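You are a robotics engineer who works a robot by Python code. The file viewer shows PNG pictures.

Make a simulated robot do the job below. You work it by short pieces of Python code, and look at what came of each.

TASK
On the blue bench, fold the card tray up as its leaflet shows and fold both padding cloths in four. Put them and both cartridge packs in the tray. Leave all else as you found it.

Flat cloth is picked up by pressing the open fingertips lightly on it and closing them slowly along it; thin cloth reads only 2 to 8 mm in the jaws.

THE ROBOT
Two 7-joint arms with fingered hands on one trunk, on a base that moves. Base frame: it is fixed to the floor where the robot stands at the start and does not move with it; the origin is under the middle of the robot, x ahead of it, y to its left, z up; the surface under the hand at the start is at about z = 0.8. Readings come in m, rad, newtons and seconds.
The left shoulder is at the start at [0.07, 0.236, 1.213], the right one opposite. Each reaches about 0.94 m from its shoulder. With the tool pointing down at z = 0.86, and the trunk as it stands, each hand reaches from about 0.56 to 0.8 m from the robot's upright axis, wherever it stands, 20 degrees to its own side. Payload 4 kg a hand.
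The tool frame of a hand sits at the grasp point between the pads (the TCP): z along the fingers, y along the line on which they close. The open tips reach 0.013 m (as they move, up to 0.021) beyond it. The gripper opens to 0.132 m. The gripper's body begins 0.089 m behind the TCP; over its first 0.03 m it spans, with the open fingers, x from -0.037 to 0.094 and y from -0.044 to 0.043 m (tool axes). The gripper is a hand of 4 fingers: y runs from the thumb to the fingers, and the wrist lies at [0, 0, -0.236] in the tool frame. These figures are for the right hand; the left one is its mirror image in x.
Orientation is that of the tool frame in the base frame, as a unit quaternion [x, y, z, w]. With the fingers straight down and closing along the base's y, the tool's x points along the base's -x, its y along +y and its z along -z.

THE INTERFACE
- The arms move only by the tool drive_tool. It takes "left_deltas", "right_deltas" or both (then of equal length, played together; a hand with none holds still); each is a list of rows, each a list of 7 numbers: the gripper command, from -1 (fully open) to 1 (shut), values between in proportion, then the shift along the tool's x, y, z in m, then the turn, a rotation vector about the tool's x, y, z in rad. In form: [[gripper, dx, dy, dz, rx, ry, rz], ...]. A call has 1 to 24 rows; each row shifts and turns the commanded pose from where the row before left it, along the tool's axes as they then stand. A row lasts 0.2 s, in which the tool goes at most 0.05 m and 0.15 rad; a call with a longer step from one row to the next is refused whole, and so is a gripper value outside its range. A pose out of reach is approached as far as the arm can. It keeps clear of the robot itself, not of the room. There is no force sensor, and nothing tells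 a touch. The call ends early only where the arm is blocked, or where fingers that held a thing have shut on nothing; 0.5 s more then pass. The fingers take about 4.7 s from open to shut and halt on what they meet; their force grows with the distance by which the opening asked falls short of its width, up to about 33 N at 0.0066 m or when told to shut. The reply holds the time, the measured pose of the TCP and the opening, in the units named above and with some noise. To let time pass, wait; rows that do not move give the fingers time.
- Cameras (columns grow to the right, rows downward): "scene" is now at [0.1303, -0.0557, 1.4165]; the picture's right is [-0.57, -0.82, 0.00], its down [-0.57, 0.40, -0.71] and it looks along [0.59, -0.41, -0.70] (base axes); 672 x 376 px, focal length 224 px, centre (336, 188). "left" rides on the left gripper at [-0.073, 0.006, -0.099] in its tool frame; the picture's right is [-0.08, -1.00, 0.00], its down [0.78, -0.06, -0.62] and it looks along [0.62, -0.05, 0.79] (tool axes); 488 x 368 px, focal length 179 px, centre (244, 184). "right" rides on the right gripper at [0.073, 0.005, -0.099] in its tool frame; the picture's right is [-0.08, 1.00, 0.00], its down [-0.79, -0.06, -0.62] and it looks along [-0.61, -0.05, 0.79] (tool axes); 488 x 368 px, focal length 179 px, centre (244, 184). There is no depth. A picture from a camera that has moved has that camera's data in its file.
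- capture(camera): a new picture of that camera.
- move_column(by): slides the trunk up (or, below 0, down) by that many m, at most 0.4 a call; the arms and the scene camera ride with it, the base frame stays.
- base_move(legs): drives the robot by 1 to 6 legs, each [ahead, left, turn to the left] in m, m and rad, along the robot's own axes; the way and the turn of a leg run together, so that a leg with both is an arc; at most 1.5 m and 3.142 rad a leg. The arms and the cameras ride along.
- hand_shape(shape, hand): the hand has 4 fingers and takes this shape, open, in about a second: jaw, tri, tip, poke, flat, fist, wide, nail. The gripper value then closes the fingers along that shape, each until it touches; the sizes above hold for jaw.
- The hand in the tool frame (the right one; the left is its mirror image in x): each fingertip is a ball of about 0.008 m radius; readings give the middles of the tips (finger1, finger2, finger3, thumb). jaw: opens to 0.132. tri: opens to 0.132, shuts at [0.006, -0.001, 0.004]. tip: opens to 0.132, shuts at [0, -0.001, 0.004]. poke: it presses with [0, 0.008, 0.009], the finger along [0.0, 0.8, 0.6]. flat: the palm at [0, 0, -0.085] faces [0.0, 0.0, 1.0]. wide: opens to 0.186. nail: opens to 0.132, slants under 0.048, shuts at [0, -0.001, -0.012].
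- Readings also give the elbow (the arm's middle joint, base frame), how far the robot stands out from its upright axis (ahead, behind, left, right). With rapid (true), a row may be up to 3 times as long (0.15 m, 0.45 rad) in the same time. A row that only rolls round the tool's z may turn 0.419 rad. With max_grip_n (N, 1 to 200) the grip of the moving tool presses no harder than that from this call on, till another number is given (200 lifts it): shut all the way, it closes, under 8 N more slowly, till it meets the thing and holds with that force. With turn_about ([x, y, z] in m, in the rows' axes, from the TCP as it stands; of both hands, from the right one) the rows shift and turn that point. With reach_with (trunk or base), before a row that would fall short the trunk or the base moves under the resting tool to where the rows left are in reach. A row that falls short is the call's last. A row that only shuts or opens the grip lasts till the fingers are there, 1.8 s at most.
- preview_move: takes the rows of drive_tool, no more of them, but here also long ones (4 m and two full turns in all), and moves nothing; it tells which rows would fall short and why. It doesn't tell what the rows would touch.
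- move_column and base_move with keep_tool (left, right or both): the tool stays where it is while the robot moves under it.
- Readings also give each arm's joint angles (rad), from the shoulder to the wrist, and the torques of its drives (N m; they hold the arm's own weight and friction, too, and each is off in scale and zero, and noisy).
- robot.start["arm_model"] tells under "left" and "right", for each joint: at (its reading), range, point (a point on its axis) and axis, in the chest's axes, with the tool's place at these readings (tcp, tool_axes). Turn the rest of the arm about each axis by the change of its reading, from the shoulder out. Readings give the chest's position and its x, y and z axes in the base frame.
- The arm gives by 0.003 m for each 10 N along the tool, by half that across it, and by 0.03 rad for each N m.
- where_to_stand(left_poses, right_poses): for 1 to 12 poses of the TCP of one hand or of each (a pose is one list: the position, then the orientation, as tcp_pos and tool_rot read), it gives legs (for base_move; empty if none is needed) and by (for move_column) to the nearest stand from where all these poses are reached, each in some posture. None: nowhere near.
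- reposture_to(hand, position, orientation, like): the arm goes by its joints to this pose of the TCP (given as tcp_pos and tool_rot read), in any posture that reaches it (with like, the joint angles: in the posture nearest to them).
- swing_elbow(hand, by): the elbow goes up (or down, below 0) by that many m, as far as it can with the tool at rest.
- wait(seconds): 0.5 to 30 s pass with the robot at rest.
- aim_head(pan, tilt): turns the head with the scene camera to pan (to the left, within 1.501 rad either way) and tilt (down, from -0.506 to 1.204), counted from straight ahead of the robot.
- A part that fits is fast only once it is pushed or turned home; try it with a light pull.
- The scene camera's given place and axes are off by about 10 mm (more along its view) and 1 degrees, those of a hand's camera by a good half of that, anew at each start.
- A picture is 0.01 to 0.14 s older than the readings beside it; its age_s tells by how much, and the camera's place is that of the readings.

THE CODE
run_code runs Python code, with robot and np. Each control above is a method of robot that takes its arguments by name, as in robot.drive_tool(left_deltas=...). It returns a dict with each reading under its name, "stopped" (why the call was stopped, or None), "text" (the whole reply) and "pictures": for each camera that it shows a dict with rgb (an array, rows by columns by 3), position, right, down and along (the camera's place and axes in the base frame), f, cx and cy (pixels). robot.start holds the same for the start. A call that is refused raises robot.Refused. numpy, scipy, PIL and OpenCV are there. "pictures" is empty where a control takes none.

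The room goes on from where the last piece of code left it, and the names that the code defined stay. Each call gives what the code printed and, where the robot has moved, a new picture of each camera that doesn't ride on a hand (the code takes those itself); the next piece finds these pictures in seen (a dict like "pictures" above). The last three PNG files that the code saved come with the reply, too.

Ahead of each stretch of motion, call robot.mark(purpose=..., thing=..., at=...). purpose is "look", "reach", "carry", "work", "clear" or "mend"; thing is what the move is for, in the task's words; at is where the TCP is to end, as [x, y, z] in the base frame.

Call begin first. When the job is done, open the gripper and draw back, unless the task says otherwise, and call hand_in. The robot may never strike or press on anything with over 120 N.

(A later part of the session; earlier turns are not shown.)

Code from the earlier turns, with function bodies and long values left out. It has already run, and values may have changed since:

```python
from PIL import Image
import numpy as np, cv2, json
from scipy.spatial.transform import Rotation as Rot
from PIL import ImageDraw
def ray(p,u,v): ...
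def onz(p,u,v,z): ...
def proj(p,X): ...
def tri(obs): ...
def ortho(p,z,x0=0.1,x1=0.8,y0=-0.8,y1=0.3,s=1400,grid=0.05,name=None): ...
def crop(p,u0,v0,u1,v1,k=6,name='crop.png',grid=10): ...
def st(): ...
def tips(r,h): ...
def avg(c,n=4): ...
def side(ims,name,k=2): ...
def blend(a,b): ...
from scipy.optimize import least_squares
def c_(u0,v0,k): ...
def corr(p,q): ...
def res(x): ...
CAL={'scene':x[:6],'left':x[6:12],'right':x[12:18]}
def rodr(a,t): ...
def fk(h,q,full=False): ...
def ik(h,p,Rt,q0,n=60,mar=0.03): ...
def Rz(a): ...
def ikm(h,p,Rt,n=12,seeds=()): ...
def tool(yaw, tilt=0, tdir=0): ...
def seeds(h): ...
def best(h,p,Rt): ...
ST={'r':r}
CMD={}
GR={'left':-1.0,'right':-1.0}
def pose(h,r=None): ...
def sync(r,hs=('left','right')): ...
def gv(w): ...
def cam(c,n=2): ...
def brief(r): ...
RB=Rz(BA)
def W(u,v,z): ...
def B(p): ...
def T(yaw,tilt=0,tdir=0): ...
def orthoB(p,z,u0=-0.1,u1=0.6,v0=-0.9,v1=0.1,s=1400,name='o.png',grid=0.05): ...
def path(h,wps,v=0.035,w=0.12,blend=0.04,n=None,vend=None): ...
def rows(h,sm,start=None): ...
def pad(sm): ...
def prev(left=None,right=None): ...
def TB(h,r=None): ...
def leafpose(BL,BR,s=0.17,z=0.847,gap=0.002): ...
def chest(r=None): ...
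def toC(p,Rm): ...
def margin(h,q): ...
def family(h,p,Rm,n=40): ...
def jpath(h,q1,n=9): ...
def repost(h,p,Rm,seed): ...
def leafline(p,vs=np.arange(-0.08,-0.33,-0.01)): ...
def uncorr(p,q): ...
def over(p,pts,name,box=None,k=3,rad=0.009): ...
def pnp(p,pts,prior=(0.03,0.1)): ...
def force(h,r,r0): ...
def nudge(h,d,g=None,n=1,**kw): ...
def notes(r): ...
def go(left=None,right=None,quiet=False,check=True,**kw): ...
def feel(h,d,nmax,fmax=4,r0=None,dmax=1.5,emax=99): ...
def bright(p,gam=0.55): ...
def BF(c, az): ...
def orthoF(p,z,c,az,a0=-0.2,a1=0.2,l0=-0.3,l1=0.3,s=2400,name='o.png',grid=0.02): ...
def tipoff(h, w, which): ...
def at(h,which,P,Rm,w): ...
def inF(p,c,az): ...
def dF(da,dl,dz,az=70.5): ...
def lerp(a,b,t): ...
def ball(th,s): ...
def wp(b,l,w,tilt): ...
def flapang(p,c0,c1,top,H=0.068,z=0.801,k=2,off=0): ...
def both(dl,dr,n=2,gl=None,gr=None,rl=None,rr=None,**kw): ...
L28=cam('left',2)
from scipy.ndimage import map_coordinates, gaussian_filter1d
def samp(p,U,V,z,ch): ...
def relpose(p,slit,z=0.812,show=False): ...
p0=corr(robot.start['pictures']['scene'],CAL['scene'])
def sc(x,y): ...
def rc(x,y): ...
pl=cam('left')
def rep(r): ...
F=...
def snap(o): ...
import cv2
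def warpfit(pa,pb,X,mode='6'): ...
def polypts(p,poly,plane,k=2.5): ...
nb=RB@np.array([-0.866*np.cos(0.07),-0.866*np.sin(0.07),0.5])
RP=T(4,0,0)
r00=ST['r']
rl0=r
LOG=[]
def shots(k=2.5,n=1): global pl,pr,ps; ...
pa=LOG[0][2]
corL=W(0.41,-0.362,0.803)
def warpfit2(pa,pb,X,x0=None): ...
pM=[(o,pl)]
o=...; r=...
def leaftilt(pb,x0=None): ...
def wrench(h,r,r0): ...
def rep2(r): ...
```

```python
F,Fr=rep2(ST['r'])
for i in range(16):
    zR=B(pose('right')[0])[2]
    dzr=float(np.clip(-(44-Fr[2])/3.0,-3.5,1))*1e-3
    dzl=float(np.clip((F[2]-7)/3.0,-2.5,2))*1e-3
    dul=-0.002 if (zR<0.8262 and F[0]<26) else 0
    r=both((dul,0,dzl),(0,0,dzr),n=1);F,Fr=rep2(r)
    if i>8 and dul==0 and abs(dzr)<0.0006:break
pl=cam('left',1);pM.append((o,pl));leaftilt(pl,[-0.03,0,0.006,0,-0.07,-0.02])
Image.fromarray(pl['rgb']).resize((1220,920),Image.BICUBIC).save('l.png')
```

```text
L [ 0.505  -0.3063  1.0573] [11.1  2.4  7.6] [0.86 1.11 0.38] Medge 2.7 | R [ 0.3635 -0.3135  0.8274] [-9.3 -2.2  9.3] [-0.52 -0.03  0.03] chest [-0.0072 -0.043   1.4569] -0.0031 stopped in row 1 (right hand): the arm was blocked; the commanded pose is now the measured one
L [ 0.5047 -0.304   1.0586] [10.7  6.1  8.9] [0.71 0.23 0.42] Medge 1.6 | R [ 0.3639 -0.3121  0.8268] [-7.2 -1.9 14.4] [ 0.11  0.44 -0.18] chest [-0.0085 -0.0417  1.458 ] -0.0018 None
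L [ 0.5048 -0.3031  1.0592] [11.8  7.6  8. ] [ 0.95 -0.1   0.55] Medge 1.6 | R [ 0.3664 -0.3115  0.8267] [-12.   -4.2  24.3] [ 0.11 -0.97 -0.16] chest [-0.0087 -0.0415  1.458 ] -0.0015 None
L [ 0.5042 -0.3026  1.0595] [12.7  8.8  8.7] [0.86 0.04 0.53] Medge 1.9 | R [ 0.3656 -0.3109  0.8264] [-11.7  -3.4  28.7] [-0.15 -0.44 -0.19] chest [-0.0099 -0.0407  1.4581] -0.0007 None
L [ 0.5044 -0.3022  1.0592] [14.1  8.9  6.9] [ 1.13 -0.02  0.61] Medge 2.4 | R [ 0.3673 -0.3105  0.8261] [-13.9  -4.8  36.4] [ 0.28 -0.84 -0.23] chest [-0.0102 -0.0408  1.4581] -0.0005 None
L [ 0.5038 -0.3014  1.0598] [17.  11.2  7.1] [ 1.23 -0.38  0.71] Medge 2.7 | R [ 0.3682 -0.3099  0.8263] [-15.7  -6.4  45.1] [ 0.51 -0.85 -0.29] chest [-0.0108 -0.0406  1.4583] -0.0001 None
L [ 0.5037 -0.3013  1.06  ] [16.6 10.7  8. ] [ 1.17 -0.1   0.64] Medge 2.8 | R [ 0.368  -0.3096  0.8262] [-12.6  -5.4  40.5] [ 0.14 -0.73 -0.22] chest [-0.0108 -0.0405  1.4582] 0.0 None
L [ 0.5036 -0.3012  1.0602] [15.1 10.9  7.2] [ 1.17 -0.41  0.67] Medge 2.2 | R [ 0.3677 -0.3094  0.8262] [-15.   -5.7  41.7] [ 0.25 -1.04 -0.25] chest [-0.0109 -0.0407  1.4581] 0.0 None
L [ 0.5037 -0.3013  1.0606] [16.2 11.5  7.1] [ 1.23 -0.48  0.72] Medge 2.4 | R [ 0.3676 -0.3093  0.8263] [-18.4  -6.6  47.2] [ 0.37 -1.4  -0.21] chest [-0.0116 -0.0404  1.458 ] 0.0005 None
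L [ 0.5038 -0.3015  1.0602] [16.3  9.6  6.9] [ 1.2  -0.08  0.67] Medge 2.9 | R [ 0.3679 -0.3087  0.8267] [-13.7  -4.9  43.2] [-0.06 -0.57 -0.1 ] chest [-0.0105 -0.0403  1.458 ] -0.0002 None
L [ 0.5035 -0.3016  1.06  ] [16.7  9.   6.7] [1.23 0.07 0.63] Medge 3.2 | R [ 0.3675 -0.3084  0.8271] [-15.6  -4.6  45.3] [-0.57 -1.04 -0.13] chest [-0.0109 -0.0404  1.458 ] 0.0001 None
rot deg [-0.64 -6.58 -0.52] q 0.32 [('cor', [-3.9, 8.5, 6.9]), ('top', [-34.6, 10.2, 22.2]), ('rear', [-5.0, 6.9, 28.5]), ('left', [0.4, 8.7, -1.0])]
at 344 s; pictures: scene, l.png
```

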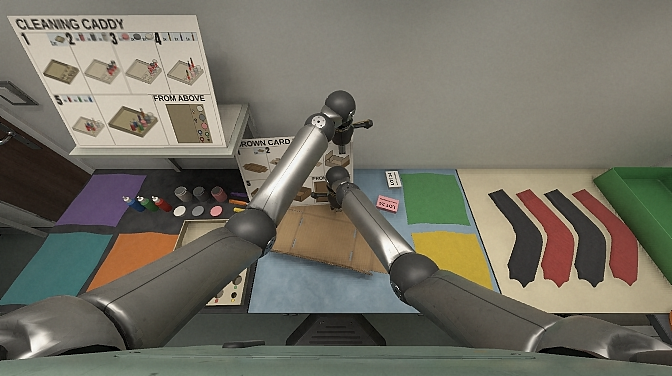

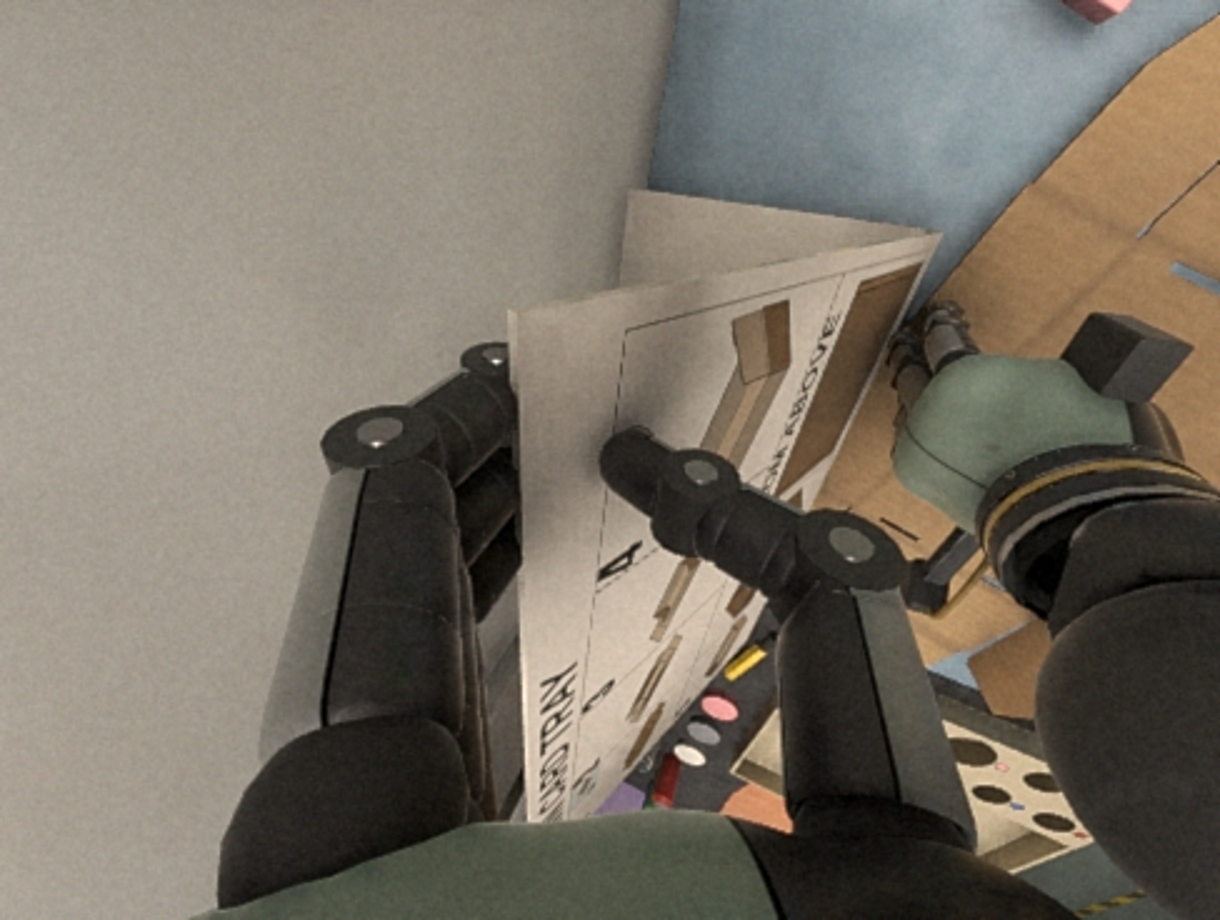

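```python
names=['L20','L21','Lx','L23','L24','L25','L26','L27','L28','L29','L32','L33']
im=Image.new('RGB',(488*4,368*3))
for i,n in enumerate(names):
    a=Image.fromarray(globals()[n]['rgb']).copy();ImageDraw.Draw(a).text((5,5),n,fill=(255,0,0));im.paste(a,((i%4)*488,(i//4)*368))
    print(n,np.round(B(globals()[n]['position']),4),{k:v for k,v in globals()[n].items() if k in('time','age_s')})
im.save('m.png')
```

```text
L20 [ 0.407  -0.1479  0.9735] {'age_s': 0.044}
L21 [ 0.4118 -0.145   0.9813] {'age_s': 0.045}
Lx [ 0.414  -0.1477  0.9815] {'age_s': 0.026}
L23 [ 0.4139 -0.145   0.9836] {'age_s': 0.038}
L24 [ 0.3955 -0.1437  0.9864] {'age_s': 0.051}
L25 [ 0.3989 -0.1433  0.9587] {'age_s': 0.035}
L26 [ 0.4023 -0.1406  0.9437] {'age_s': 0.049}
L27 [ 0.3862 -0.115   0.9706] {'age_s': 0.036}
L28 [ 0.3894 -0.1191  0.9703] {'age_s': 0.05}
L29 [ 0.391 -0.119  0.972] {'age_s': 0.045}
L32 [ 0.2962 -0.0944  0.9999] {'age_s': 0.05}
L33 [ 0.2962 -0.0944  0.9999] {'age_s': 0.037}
at 344 s; pictures: m.png
```

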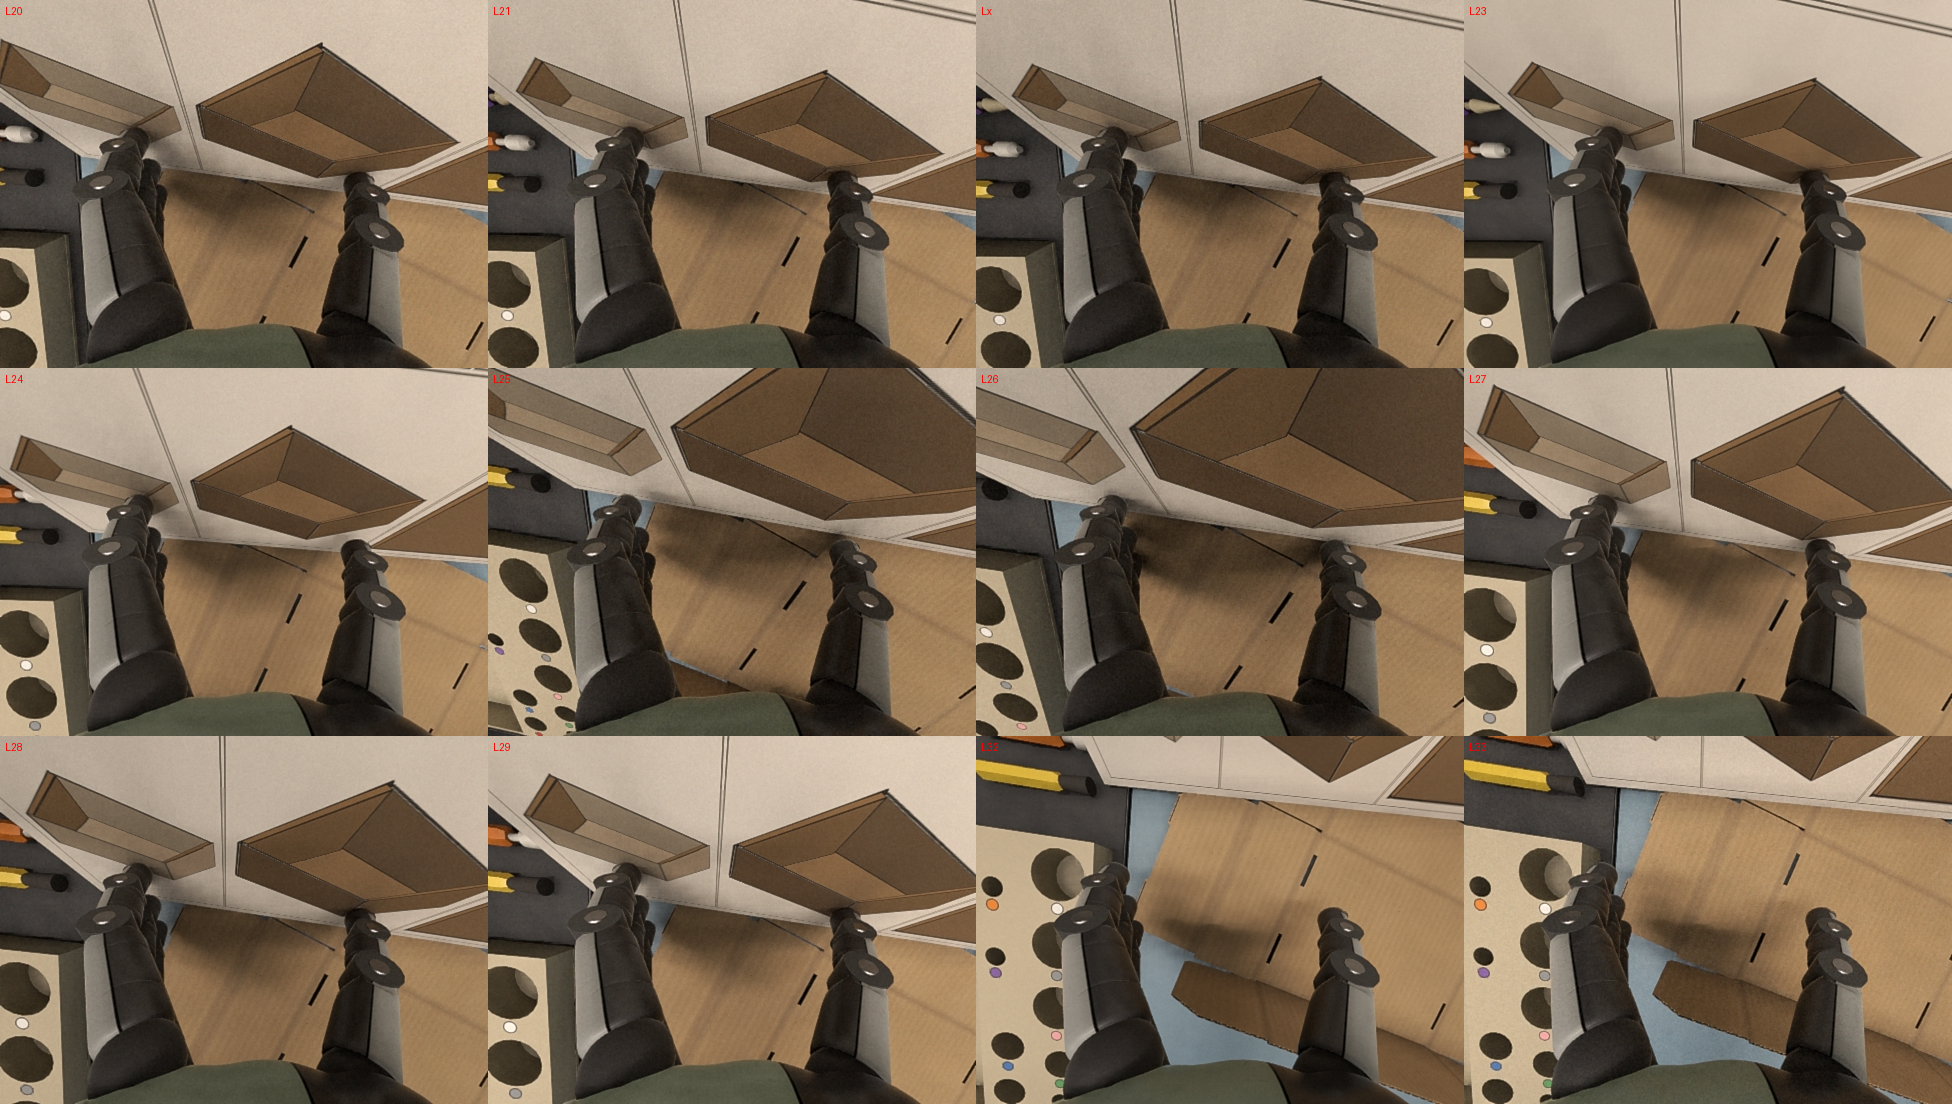

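```python
def prepg(p,sg):
    g=cv2.GaussianBlur(np.log(p['rgb'].astype(np.float32).mean(2)+8),(0,0),max(sg,0.7));return g-cv2.GaussianBlur(g,(0,0),5)
def reg(pa,pb,X,basis,x0=None,sgs=(3,1.5,0.7)):
    c0=X.mean(0);x=np.zeros(len(basis)) if x0 is None else np.array(x0,float);basis=np.array(basis,float)
    def G(x,P):
        t=x@basis;return (np.atleast_2d(P)-c0)@Rot.from_rotvec(t[3:]).as_matrix().T+c0+t[:3]
    for sg in sgs:
        A_=prepg(pa,sg);B_=prepg(pb,sg);ua=proj(pa,X);va=map_coordinates(A_,[ua[:,1]-.5,ua[:,0]-.5],order=3)
        def f(x):
            ub=proj(pb,G(x,X));return map_coordinates(B_,[ub[:,1]-.5,ub[:,0]-.5],order=1)-va
        s=least_squares(f,x,loss='soft_l1',f_scale=0.03,jac=lambda x:np.stack([(f(x+e)-f(x-e))/0.2 for e in np.eye(len(x))*0.1],1));x=s.x
    return (lambda P:G(x,P)),x,np.sqrt(np.mean(s.fun**2))/va.std()
B6=np.diag([1e-3]*3+[1e-2]*3);B3=B6[[0,1,5]]
a=L28
e1=onz(a,190,166,0.808);e2=onz(a,330,187,0.808);e=(e1-e2)/np.linalg.norm(e1-e2);nL=np.array([-e[1]*0.866,e[0]*0.866,0.5])
XL=polypts(a,[[(20,25),(470,25),(470,160),(330,170),(200,158),(160,120),(90,115)]],(e1,nL),1)
XC=polypts(a,[[(268,186),(338,196),(338,275),(290,275)]],(np.array([0,0,0.806]),np.array([0,0,1.])),1)
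Bp=onz(a,333,213,0.806)
for n in ('L29','L27'):
    b=globals()[n]
    gl,xl,ql=reg(a,b,XL,B6,sgs=(6,3,1.5,0.7))
    d=gl(XC.mean(0))[0]-XC.mean(0)
    gc,xc,qc=reg(a,b,XC,B3,x0=[d[0]*1e3,d[1]*1e3,xl[5]])
    print(n,np.round(xl,2),round(ql,2),np.round(xc,2),round(qc,2),'card minus leaflet at B (mm)',np.round(RB.T@(gc(Bp)[0]-gl(Bp)[0])*1000,2),'yaw deg',np.degrees((xc[2]-xl[5])*1e-2).round(2))
crop(L28,150,130,400,290,6,'c.png');
```

```text
L29 [-0.02 -5.47 -0.09 -0.    0.01 -1.51] 0.21 [-0.77 -3.8  -1.32] 0.17 card minus leaflet at B (mm) [-0.08  0.18  0.08] yaw deg 0.11
L27 [ 5.13 10.07  0.96 -0.5  -0.19  2.81] 0.2 [6.34 6.92 1.74] 0.47 card minus leaflet at B (mm) [-0.42 -0.25 -1.15] yaw deg -0.61
at 344 s; pictures: c.png
```

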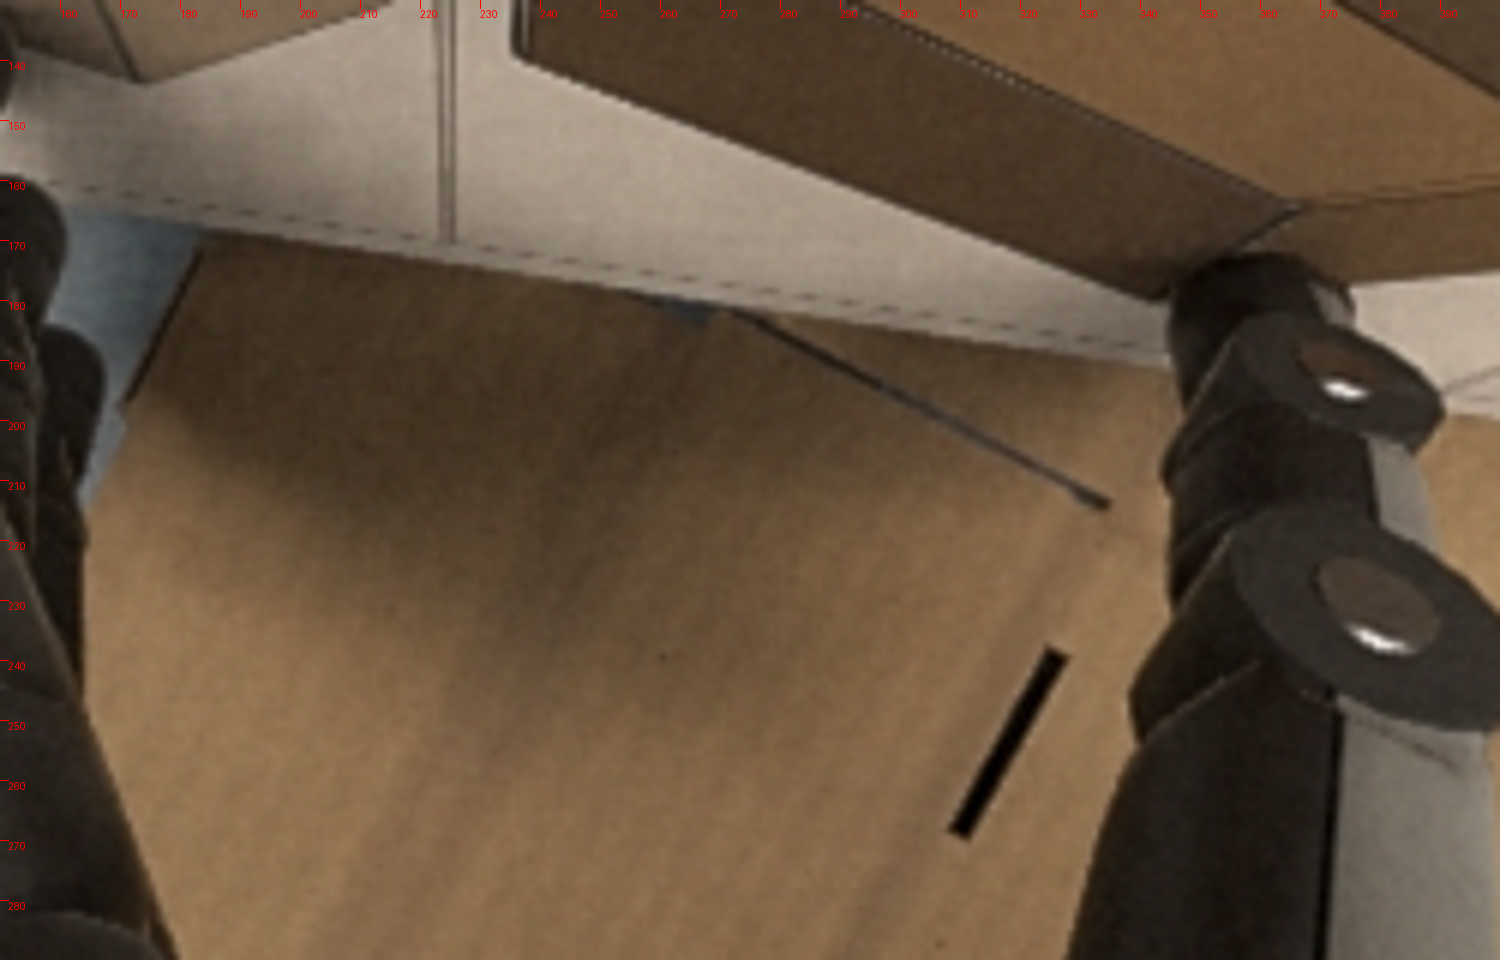

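```python
for i in range(12):
    pLb=B(pose('left')[0])
    dzr=float(np.clip(-(43-Fr[2])/3.0,-2.5,1))*1e-3 if i else 0
    dul=-0.0016 if pLb[2]<1.0615 else -0.0005
    dzl=-0.0015 if pLb[2]>1.058 else -0.0003
    r=both((dul,-0.0004,dzl),(0,0,dzr),n=1);F,Fr=rep2(r)
    if np.linalg.norm(F)>42:break
pl=cam('left',1);pM.append((o,pl));leaftilt(pl,[-0.03,0.005,0.012,0,-0.11,-0.01])
Image.fromarray(pl['rgb']).resize((1220,920),Image.BICUBIC).save('l.png')
```

```text
L [ 0.5018 -0.3025  1.0603] [16.   9.9  9.4] [ 1.09 -0.23  0.58] Medge 2.3 | R [ 0.3672 -0.3085  0.8271] [-14.1  -4.5  43.4] [-0.19 -0.59 -0.1 ] chest [-0.0111 -0.0404  1.458 ] 0.0002 None
L [ 0.5017 -0.3028  1.0601] [17.3 10.2 10.5] [ 1.25 -0.23  0.65] Medge 2.5 | R [ 0.3672 -0.3086  0.8269] [-19.2  -6.8  47.4] [ 0.09 -1.56 -0.04] chest [-0.011  -0.0403  1.458 ] 0.0002 None
L [ 0.5007 -0.3033  1.0604] [19.1 10.4 13.4] [ 1.27 -0.15  0.65] Medge 2.6 | R [ 0.3672 -0.3087  0.8274] [-16.4  -4.7  42.8] [-0.44 -0.96 -0.38] chest [-0.0109 -0.0404  1.4579] 0.0001 None
L [ 0.5    -0.3036  1.0602] [18.7 10.6 15.2] [ 1.15 -0.34  0.64] Medge 2.1 | R [ 0.3672 -0.3088  0.8274] [-14.3  -4.8  41. ] [-0.19 -0.54 -0.32] chest [-0.0108 -0.0403  1.458 ] 0.0001 None
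t 350.0 stopped stopped in row 1 (right hand): the arm was blocked; the commanded pose is now the measured one
left [ 0.6775 -0.174   1.0618] err mm [8.6 3.  9.9] rot [-0.009  0.01   0.009] w 0.0164 q [ 0.68 -0.17 -0.44  1.19 -0.2  -1.52  0.76] tau [10.35, -8.04, -1.93, 8.59, -0.59, -0.14, -0.05]
right [ 0.5418 -0.1577  0.8284] err mm [ 3.5  3.  18. ] rot [-0.01  -0.031 -0.016] w 0.0 q [ 0.39 -0.15 -0.46  1.01  0.08 -1.34  0.36] tau [16.59, -6.51, 0.36, 8.71, -0.16, 1.84, -0.16]
Traceback (most recent call last):
  File "code91", line 7, in <module>
    r=both((dul,-0.0004,dzl),(0,0,dzr),n=1);F,Fr=rep2(r)
  File "code48", line 8, in both
    return go(**o,quiet=True,**kw)
  File "code30", line 16, in go
    brief(r);sync(r,list(sm));raise RuntimeError('cut short: %s %s'%(r['stopped'],notes(r)))
                              ^^^^^^^^^^^^^^^^^^^^^^^^^^^^^^^^^^^^^^^^^^^^^^^^^^^^^^^^^^^^^^
RuntimeError: cut short: stopped in row 1 (right hand): the arm was blocked; the commanded pose is now the measured one ["left joints allow a turn about the tool's z of: [6.109, -1.571]", "right joints allow a turn about the tool's z of: [0.0, -5.236]", 'stopped in row 1 (right hand): the arm was blocked; the commanded pose is now the measured one']
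at 350 s; pictures: scene
```

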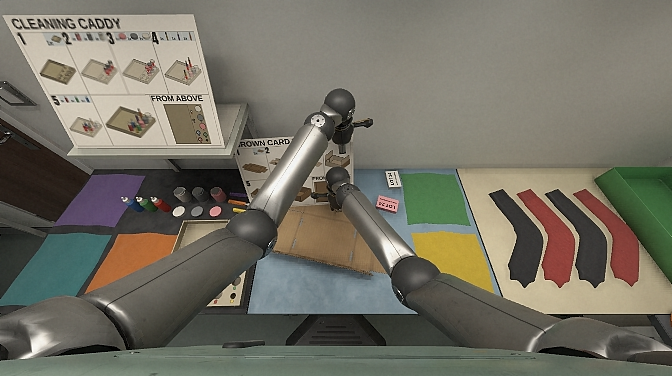

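```python
print(ST['r']['right_fingertips'],ST['r']['right_shape']);rep2(ST['r'])
ps=corr(seen['scene'],CAL['scene'])
orthoB(ps,0.81,0.2,0.62,-0.1,0.4,2200,'o1.png');orthoB(p0,0.81,0.2,0.62,-0.1,0.4,2200,'o0.png')
pr=cam('right',1);Image.fromarray(pr['rgb']).resize((1220,920),Image.BICUBIC).save('r.png')
```

```text
[[0.0235, 0.0024, 0.0125], [-0.0005, 0.0247, 0.0159], [-0.0232, 0.0153, 0.016], [-0.0002, 0.0166, -0.0022]] flat
L [ 0.503  -0.304   1.0618] [10.   2.3  6.4] [0.67 1.31 0.27] Medge 2.8 | R [ 0.3665 -0.3099  0.8284] [-4.3 -0.6  5. ] [-0.95  0.56 -0.05] chest [-0.0068 -0.0432  1.4568] -0.0033 stopped in row 1 (right hand): the arm was blocked; the commanded pose is now the measured one
at 352 s; pictures: o1.png, o0.png, r.png
```

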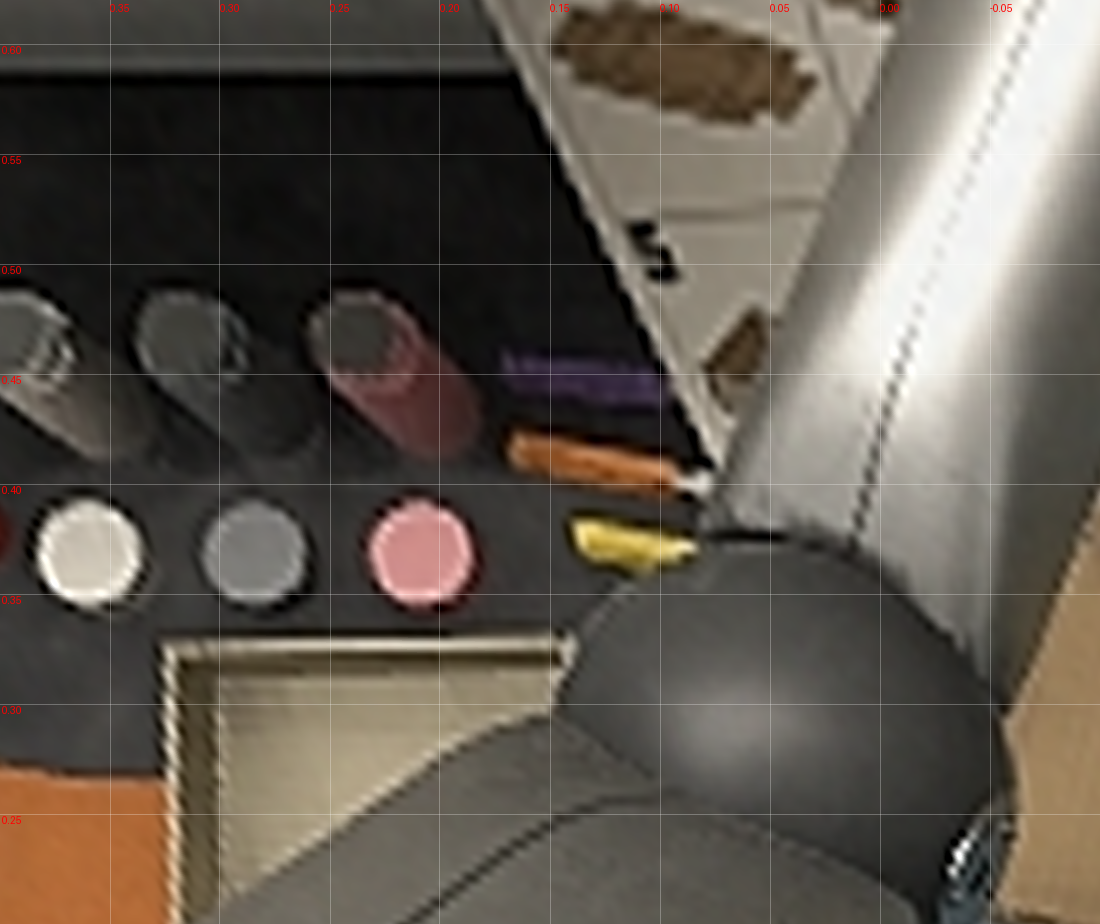

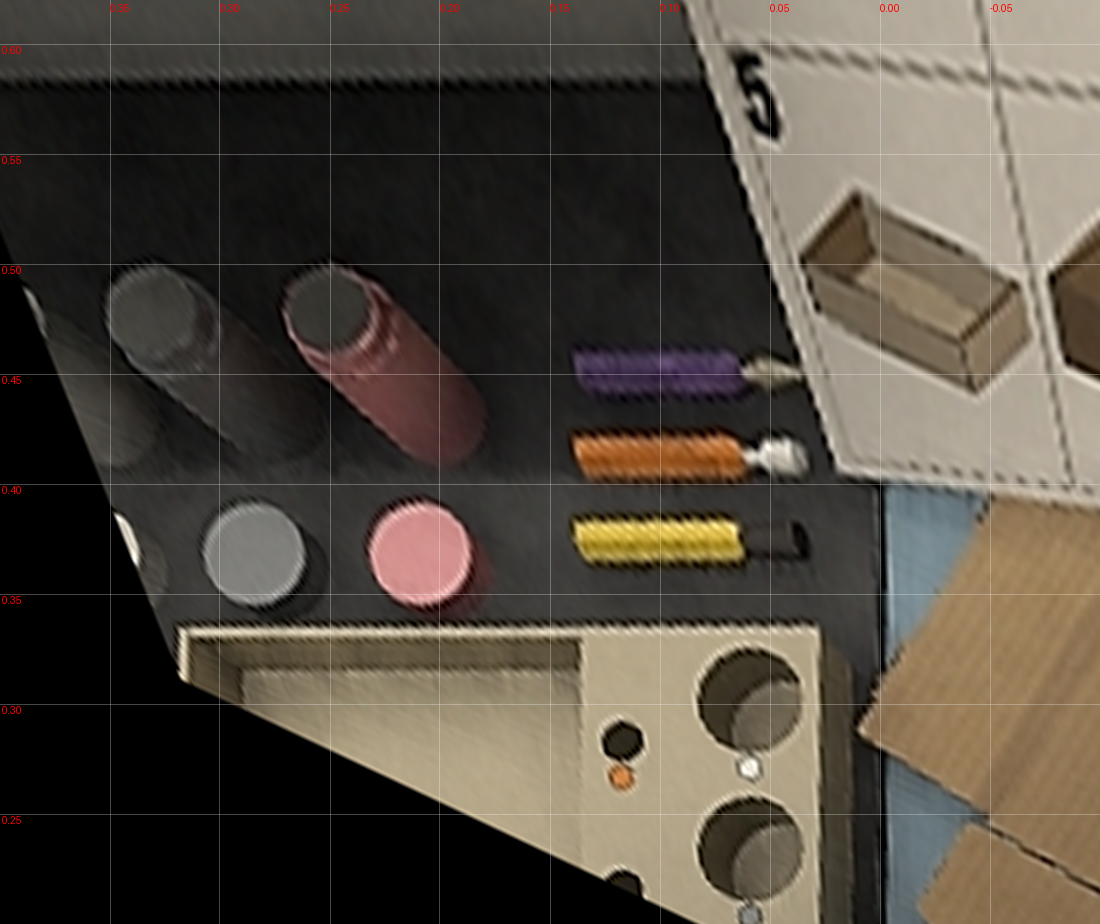

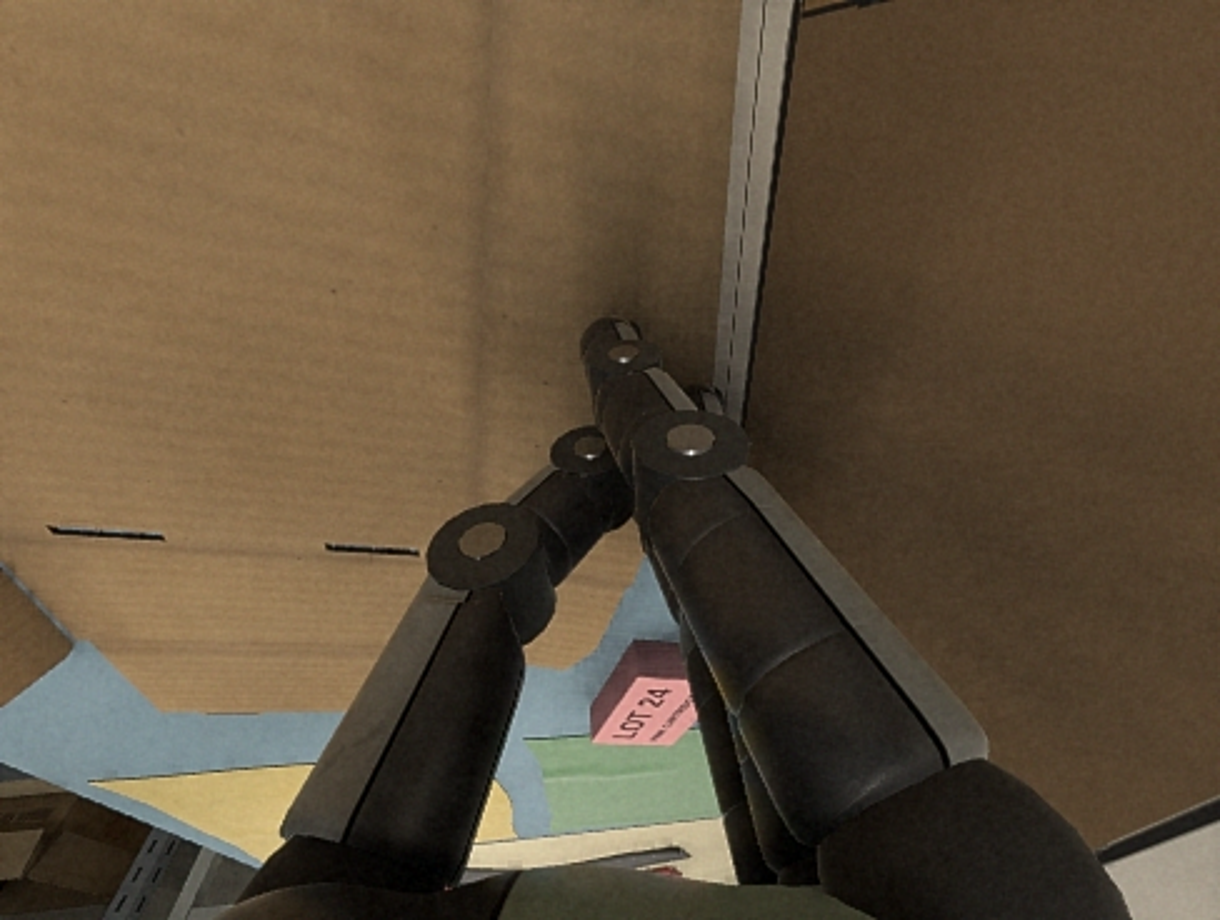

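```python
robot.mark(purpose='mend',thing='leaflet back to its place',at=W(0.534,-0.352,1.040).tolist())
sync(ST['r'],['left','right']);GR['left']=1.0;GR['right']=-1.0
pl_,Rl_=CMD['left']
pLh=path('left',[(W(0.515,-0.335,1.053),Rl_,1.0),(W(0.533,-0.352,1.040),Rz(np.radians(-3))@Rl_ if False else Rot.from_euler('z',-3,degrees=True).as_matrix()@Rl_,1.0)],v=0.008,blend=0.01)
RP2=T(-19,5,0)
pRp=path('right',[(W(0.35,-0.325,0.845),RP,-1.0),(W(0.27,-0.37,0.845),RP2,-1.0)],n=len(pLh))
r=go(left=pLh,right=pRp,quiet=True);r00=r
r=go(right=path('right',[(W(0.27,-0.37,0.822),RP2,-1.0)],n=3),quiet=True);rep(r)
shots()
```

```text
l at [ 0.528  -0.3516  1.04  ] err [-5.   0.4  0. ] F [-3.5  5.4  7.1] tip 31.5 | r at [ 0.2733 -0.37    0.8224] err [3.3 0.  0.4] F [-0.1  0.1  6.1] tip 1.4 |  None
at 357 s; pictures: scene, r.png, l.png
```

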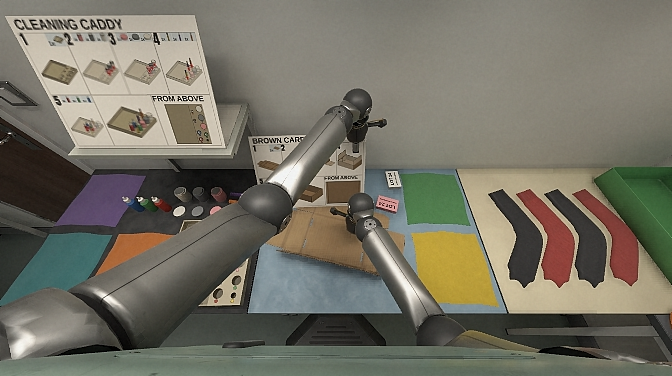

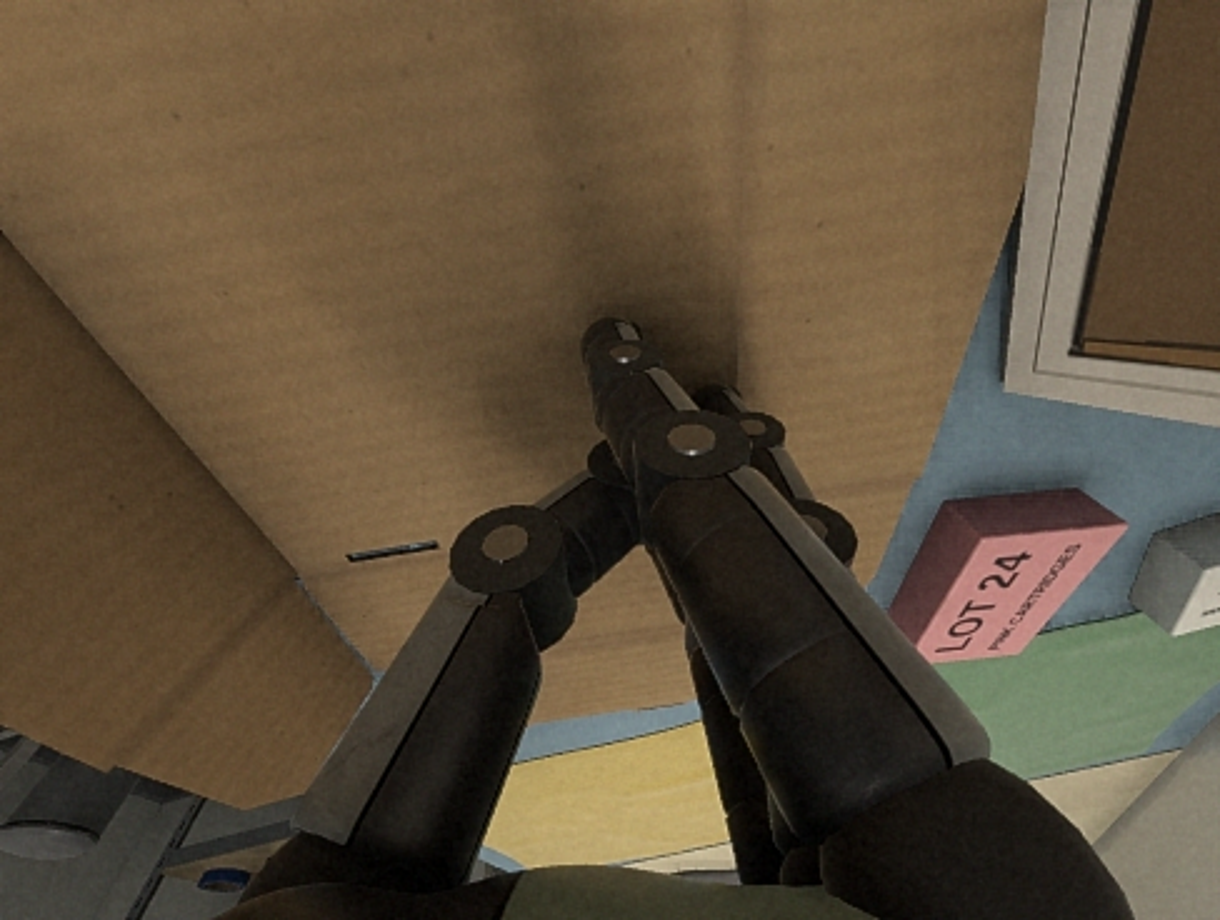

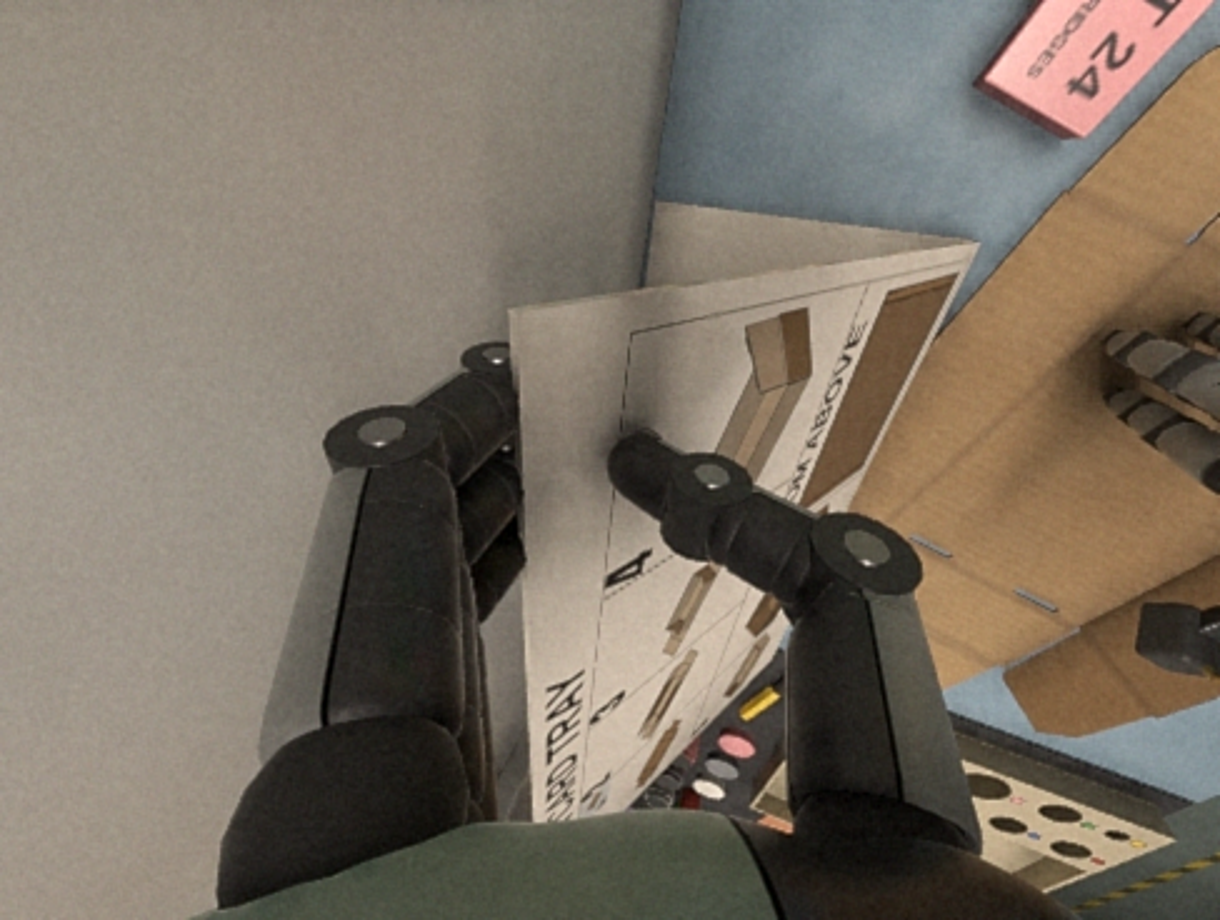

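```python
pr=cam('right',5)
q=dict(pr);q['rgb']=(255*(pr['rgb']/255.)**0.6).astype(np.uint8)
crop(q,375,40,440,175,10,'c.png',grid=10)
R40=pr
for nm,uv in (('A',(409.5,73)),('cornerK1',(402,157)),('top',(419,0))): print(nm,np.round(B(onz(pr,*uv,0.803)),4))
print(np.round(B(pr['position']),4))
```

```text
A [ 0.39   -0.3561  0.803 ]
cornerK1 [ 0.3916 -0.4196  0.803 ]
top [ 0.3905 -0.3229  0.803 ]
[ 0.2973 -0.3016  0.9206]
at 359 s; pictures: c.png
```

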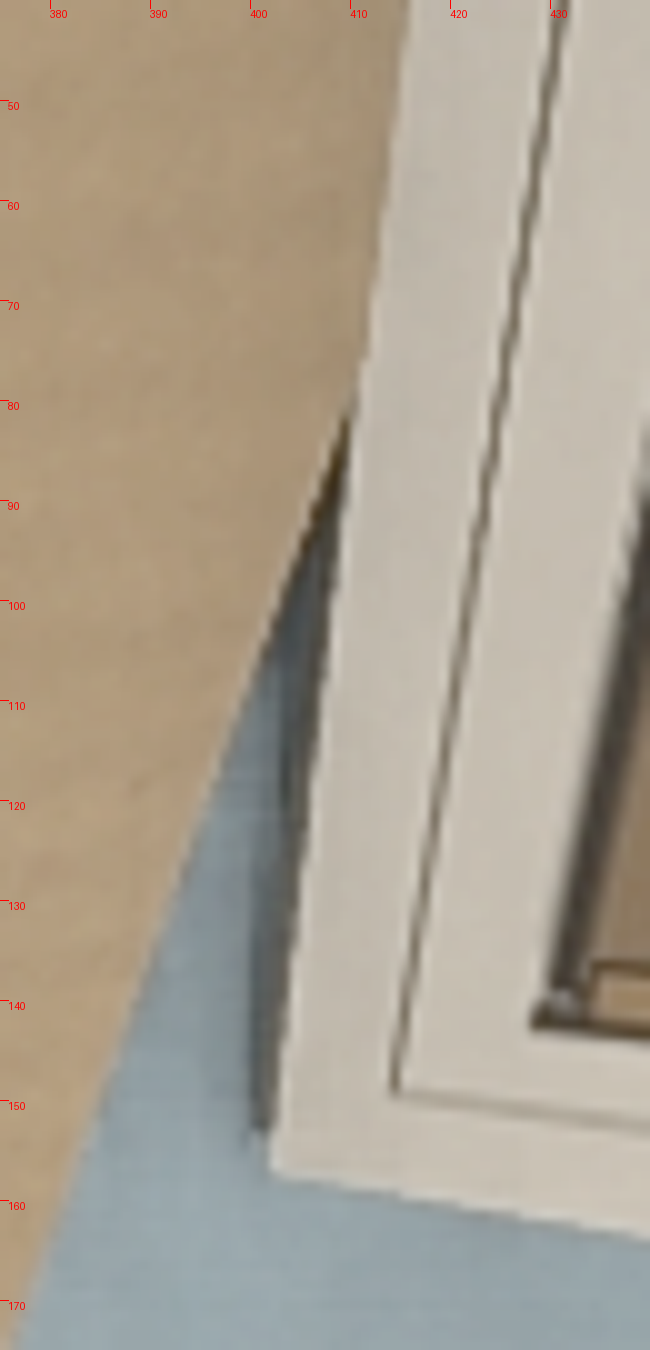

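```python
for nm,uv in (('nearcrease R',(297,578)),('wall far R',(920,478)),('A',(1024,195)),('slot a',(348,557)),('slot b',(437,545)),('flap tip',(530,725)),('flap tip2',(690,703)),('crease',(737,380)),('crease2',(742,20))):
    print(nm,np.round(B(onz(pr,uv[0]/2.5,uv[1]/2.5,0.803)),4))
for nm,uv in (('corner',(978,243)),('rear',(657,202)),('wall far R',(1066,192)),('A',(935,340)),('slit R',(1187,243))):
    print('L',nm,np.round(B(onz(pl,uv[0]/2.5,uv[1]/2.5,0.807)),4))
ps=corr(seen['scene'],CAL['scene']);orthoB(ps,0.805,0.0,0.6,-0.65,0.1,1500,'o1.png');
```

```text
nearcrease R [ 0.1381 -0.3833  0.803 ]
wall far R [ 0.3654 -0.4456  0.803 ]
A [ 0.3903 -0.3591  0.803 ]
slot a [ 0.1628 -0.3831  0.803 ]
slot b [ 0.1949 -0.3932  0.803 ]
flap tip [ 0.1477 -0.5415  0.803 ]
flap tip2 [ 0.2376 -0.5677  0.803 ]
crease [ 0.3142 -0.3766  0.803 ]
crease2 [ 0.3343 -0.3014  0.803 ]
L corner [ 0.4041 -0.3975  0.807 ]
L rear [ 0.5927 -0.3905  0.807 ]
L wall far R [ 0.3785 -0.426   0.807 ]
L A [ 0.3989 -0.3418  0.807 ]
L slit R [ 0.3175 -0.4122  0.807 ]
at 359 s; pictures: o1.png
```

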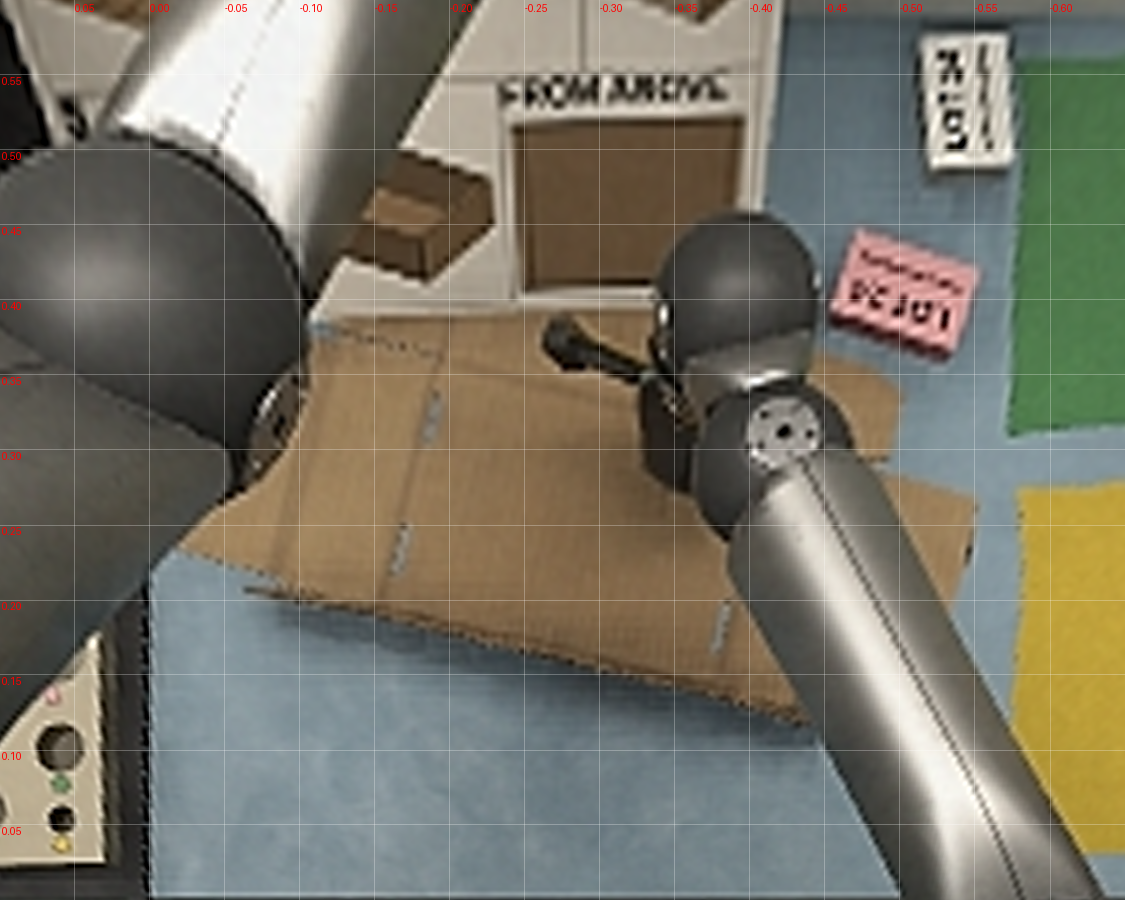

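```python
RE=T(74,10,-16);f1o=np.array([0.023,0.006,0.0135])
tcpR=lambda u,v,z: W(u,v,z)-RE@f1o
robot.mark(purpose='mend',thing='card tray caught under its leaflet',at=tcpR(0.277,-0.55,0.815).tolist())
pl_,Rl_=CMD['left']
r=go(left=path('left',[(pl_+RB@np.array([0.003,0,0.001]),Rl_,gv(0.05))],n=8),right=path('right',[(W(0.27,-0.38,0.845),RP2,-1.0),(tcpR(0.28,-0.53,0.835),T(55,8,-16),-1.0),(tcpR(0.279,-0.55,0.82),RE,-1.0)],w=0.14,blend=0.02),quiet=True)
RS=T(0,58,0)
pLh=path('left',[(W(0.532,-0.352,1.095),Rl_,gv(0.05)),(W(0.44,-0.355,1.08),T(0,38,0),gv(0.05)),(W(0.365,-0.362,0.885),RS,gv(0.05))],blend=0.04)
r=go(left=pLh,quiet=True)
r=robot.hand_shape(shape='flat',hand='left');ST['r']=r;GR['left']=-1.0
brief(r);shots()
```

```text
t 367.0 stopped None
left [ 0.5331 -0.2087  0.8783] err mm [ 1.2  0.1 -6.7] rot [ 0.007 -0.021 -0.004] w 0.0 q [ 0.75 -0.   -2.03  1.09  0.65 -1.15  1.44] tau [10.72, -4.79, 2.35, 5.86, 1.21, -0.04, -0.01]
right [ 0.4358 -0.3951  0.8338] err mm [ 3.5 -0.6 -3.5] rot [0.006 0.001 0.003] w 0.0 q [ 0.05  0.22 -0.03  1.49 -0.72 -1.3  -0.54] tau [10.36, 3.9, 1.31, 7.82, -0.08, 0.06, -0.08]
at 367 s; pictures: scene, r.png, l.png
```

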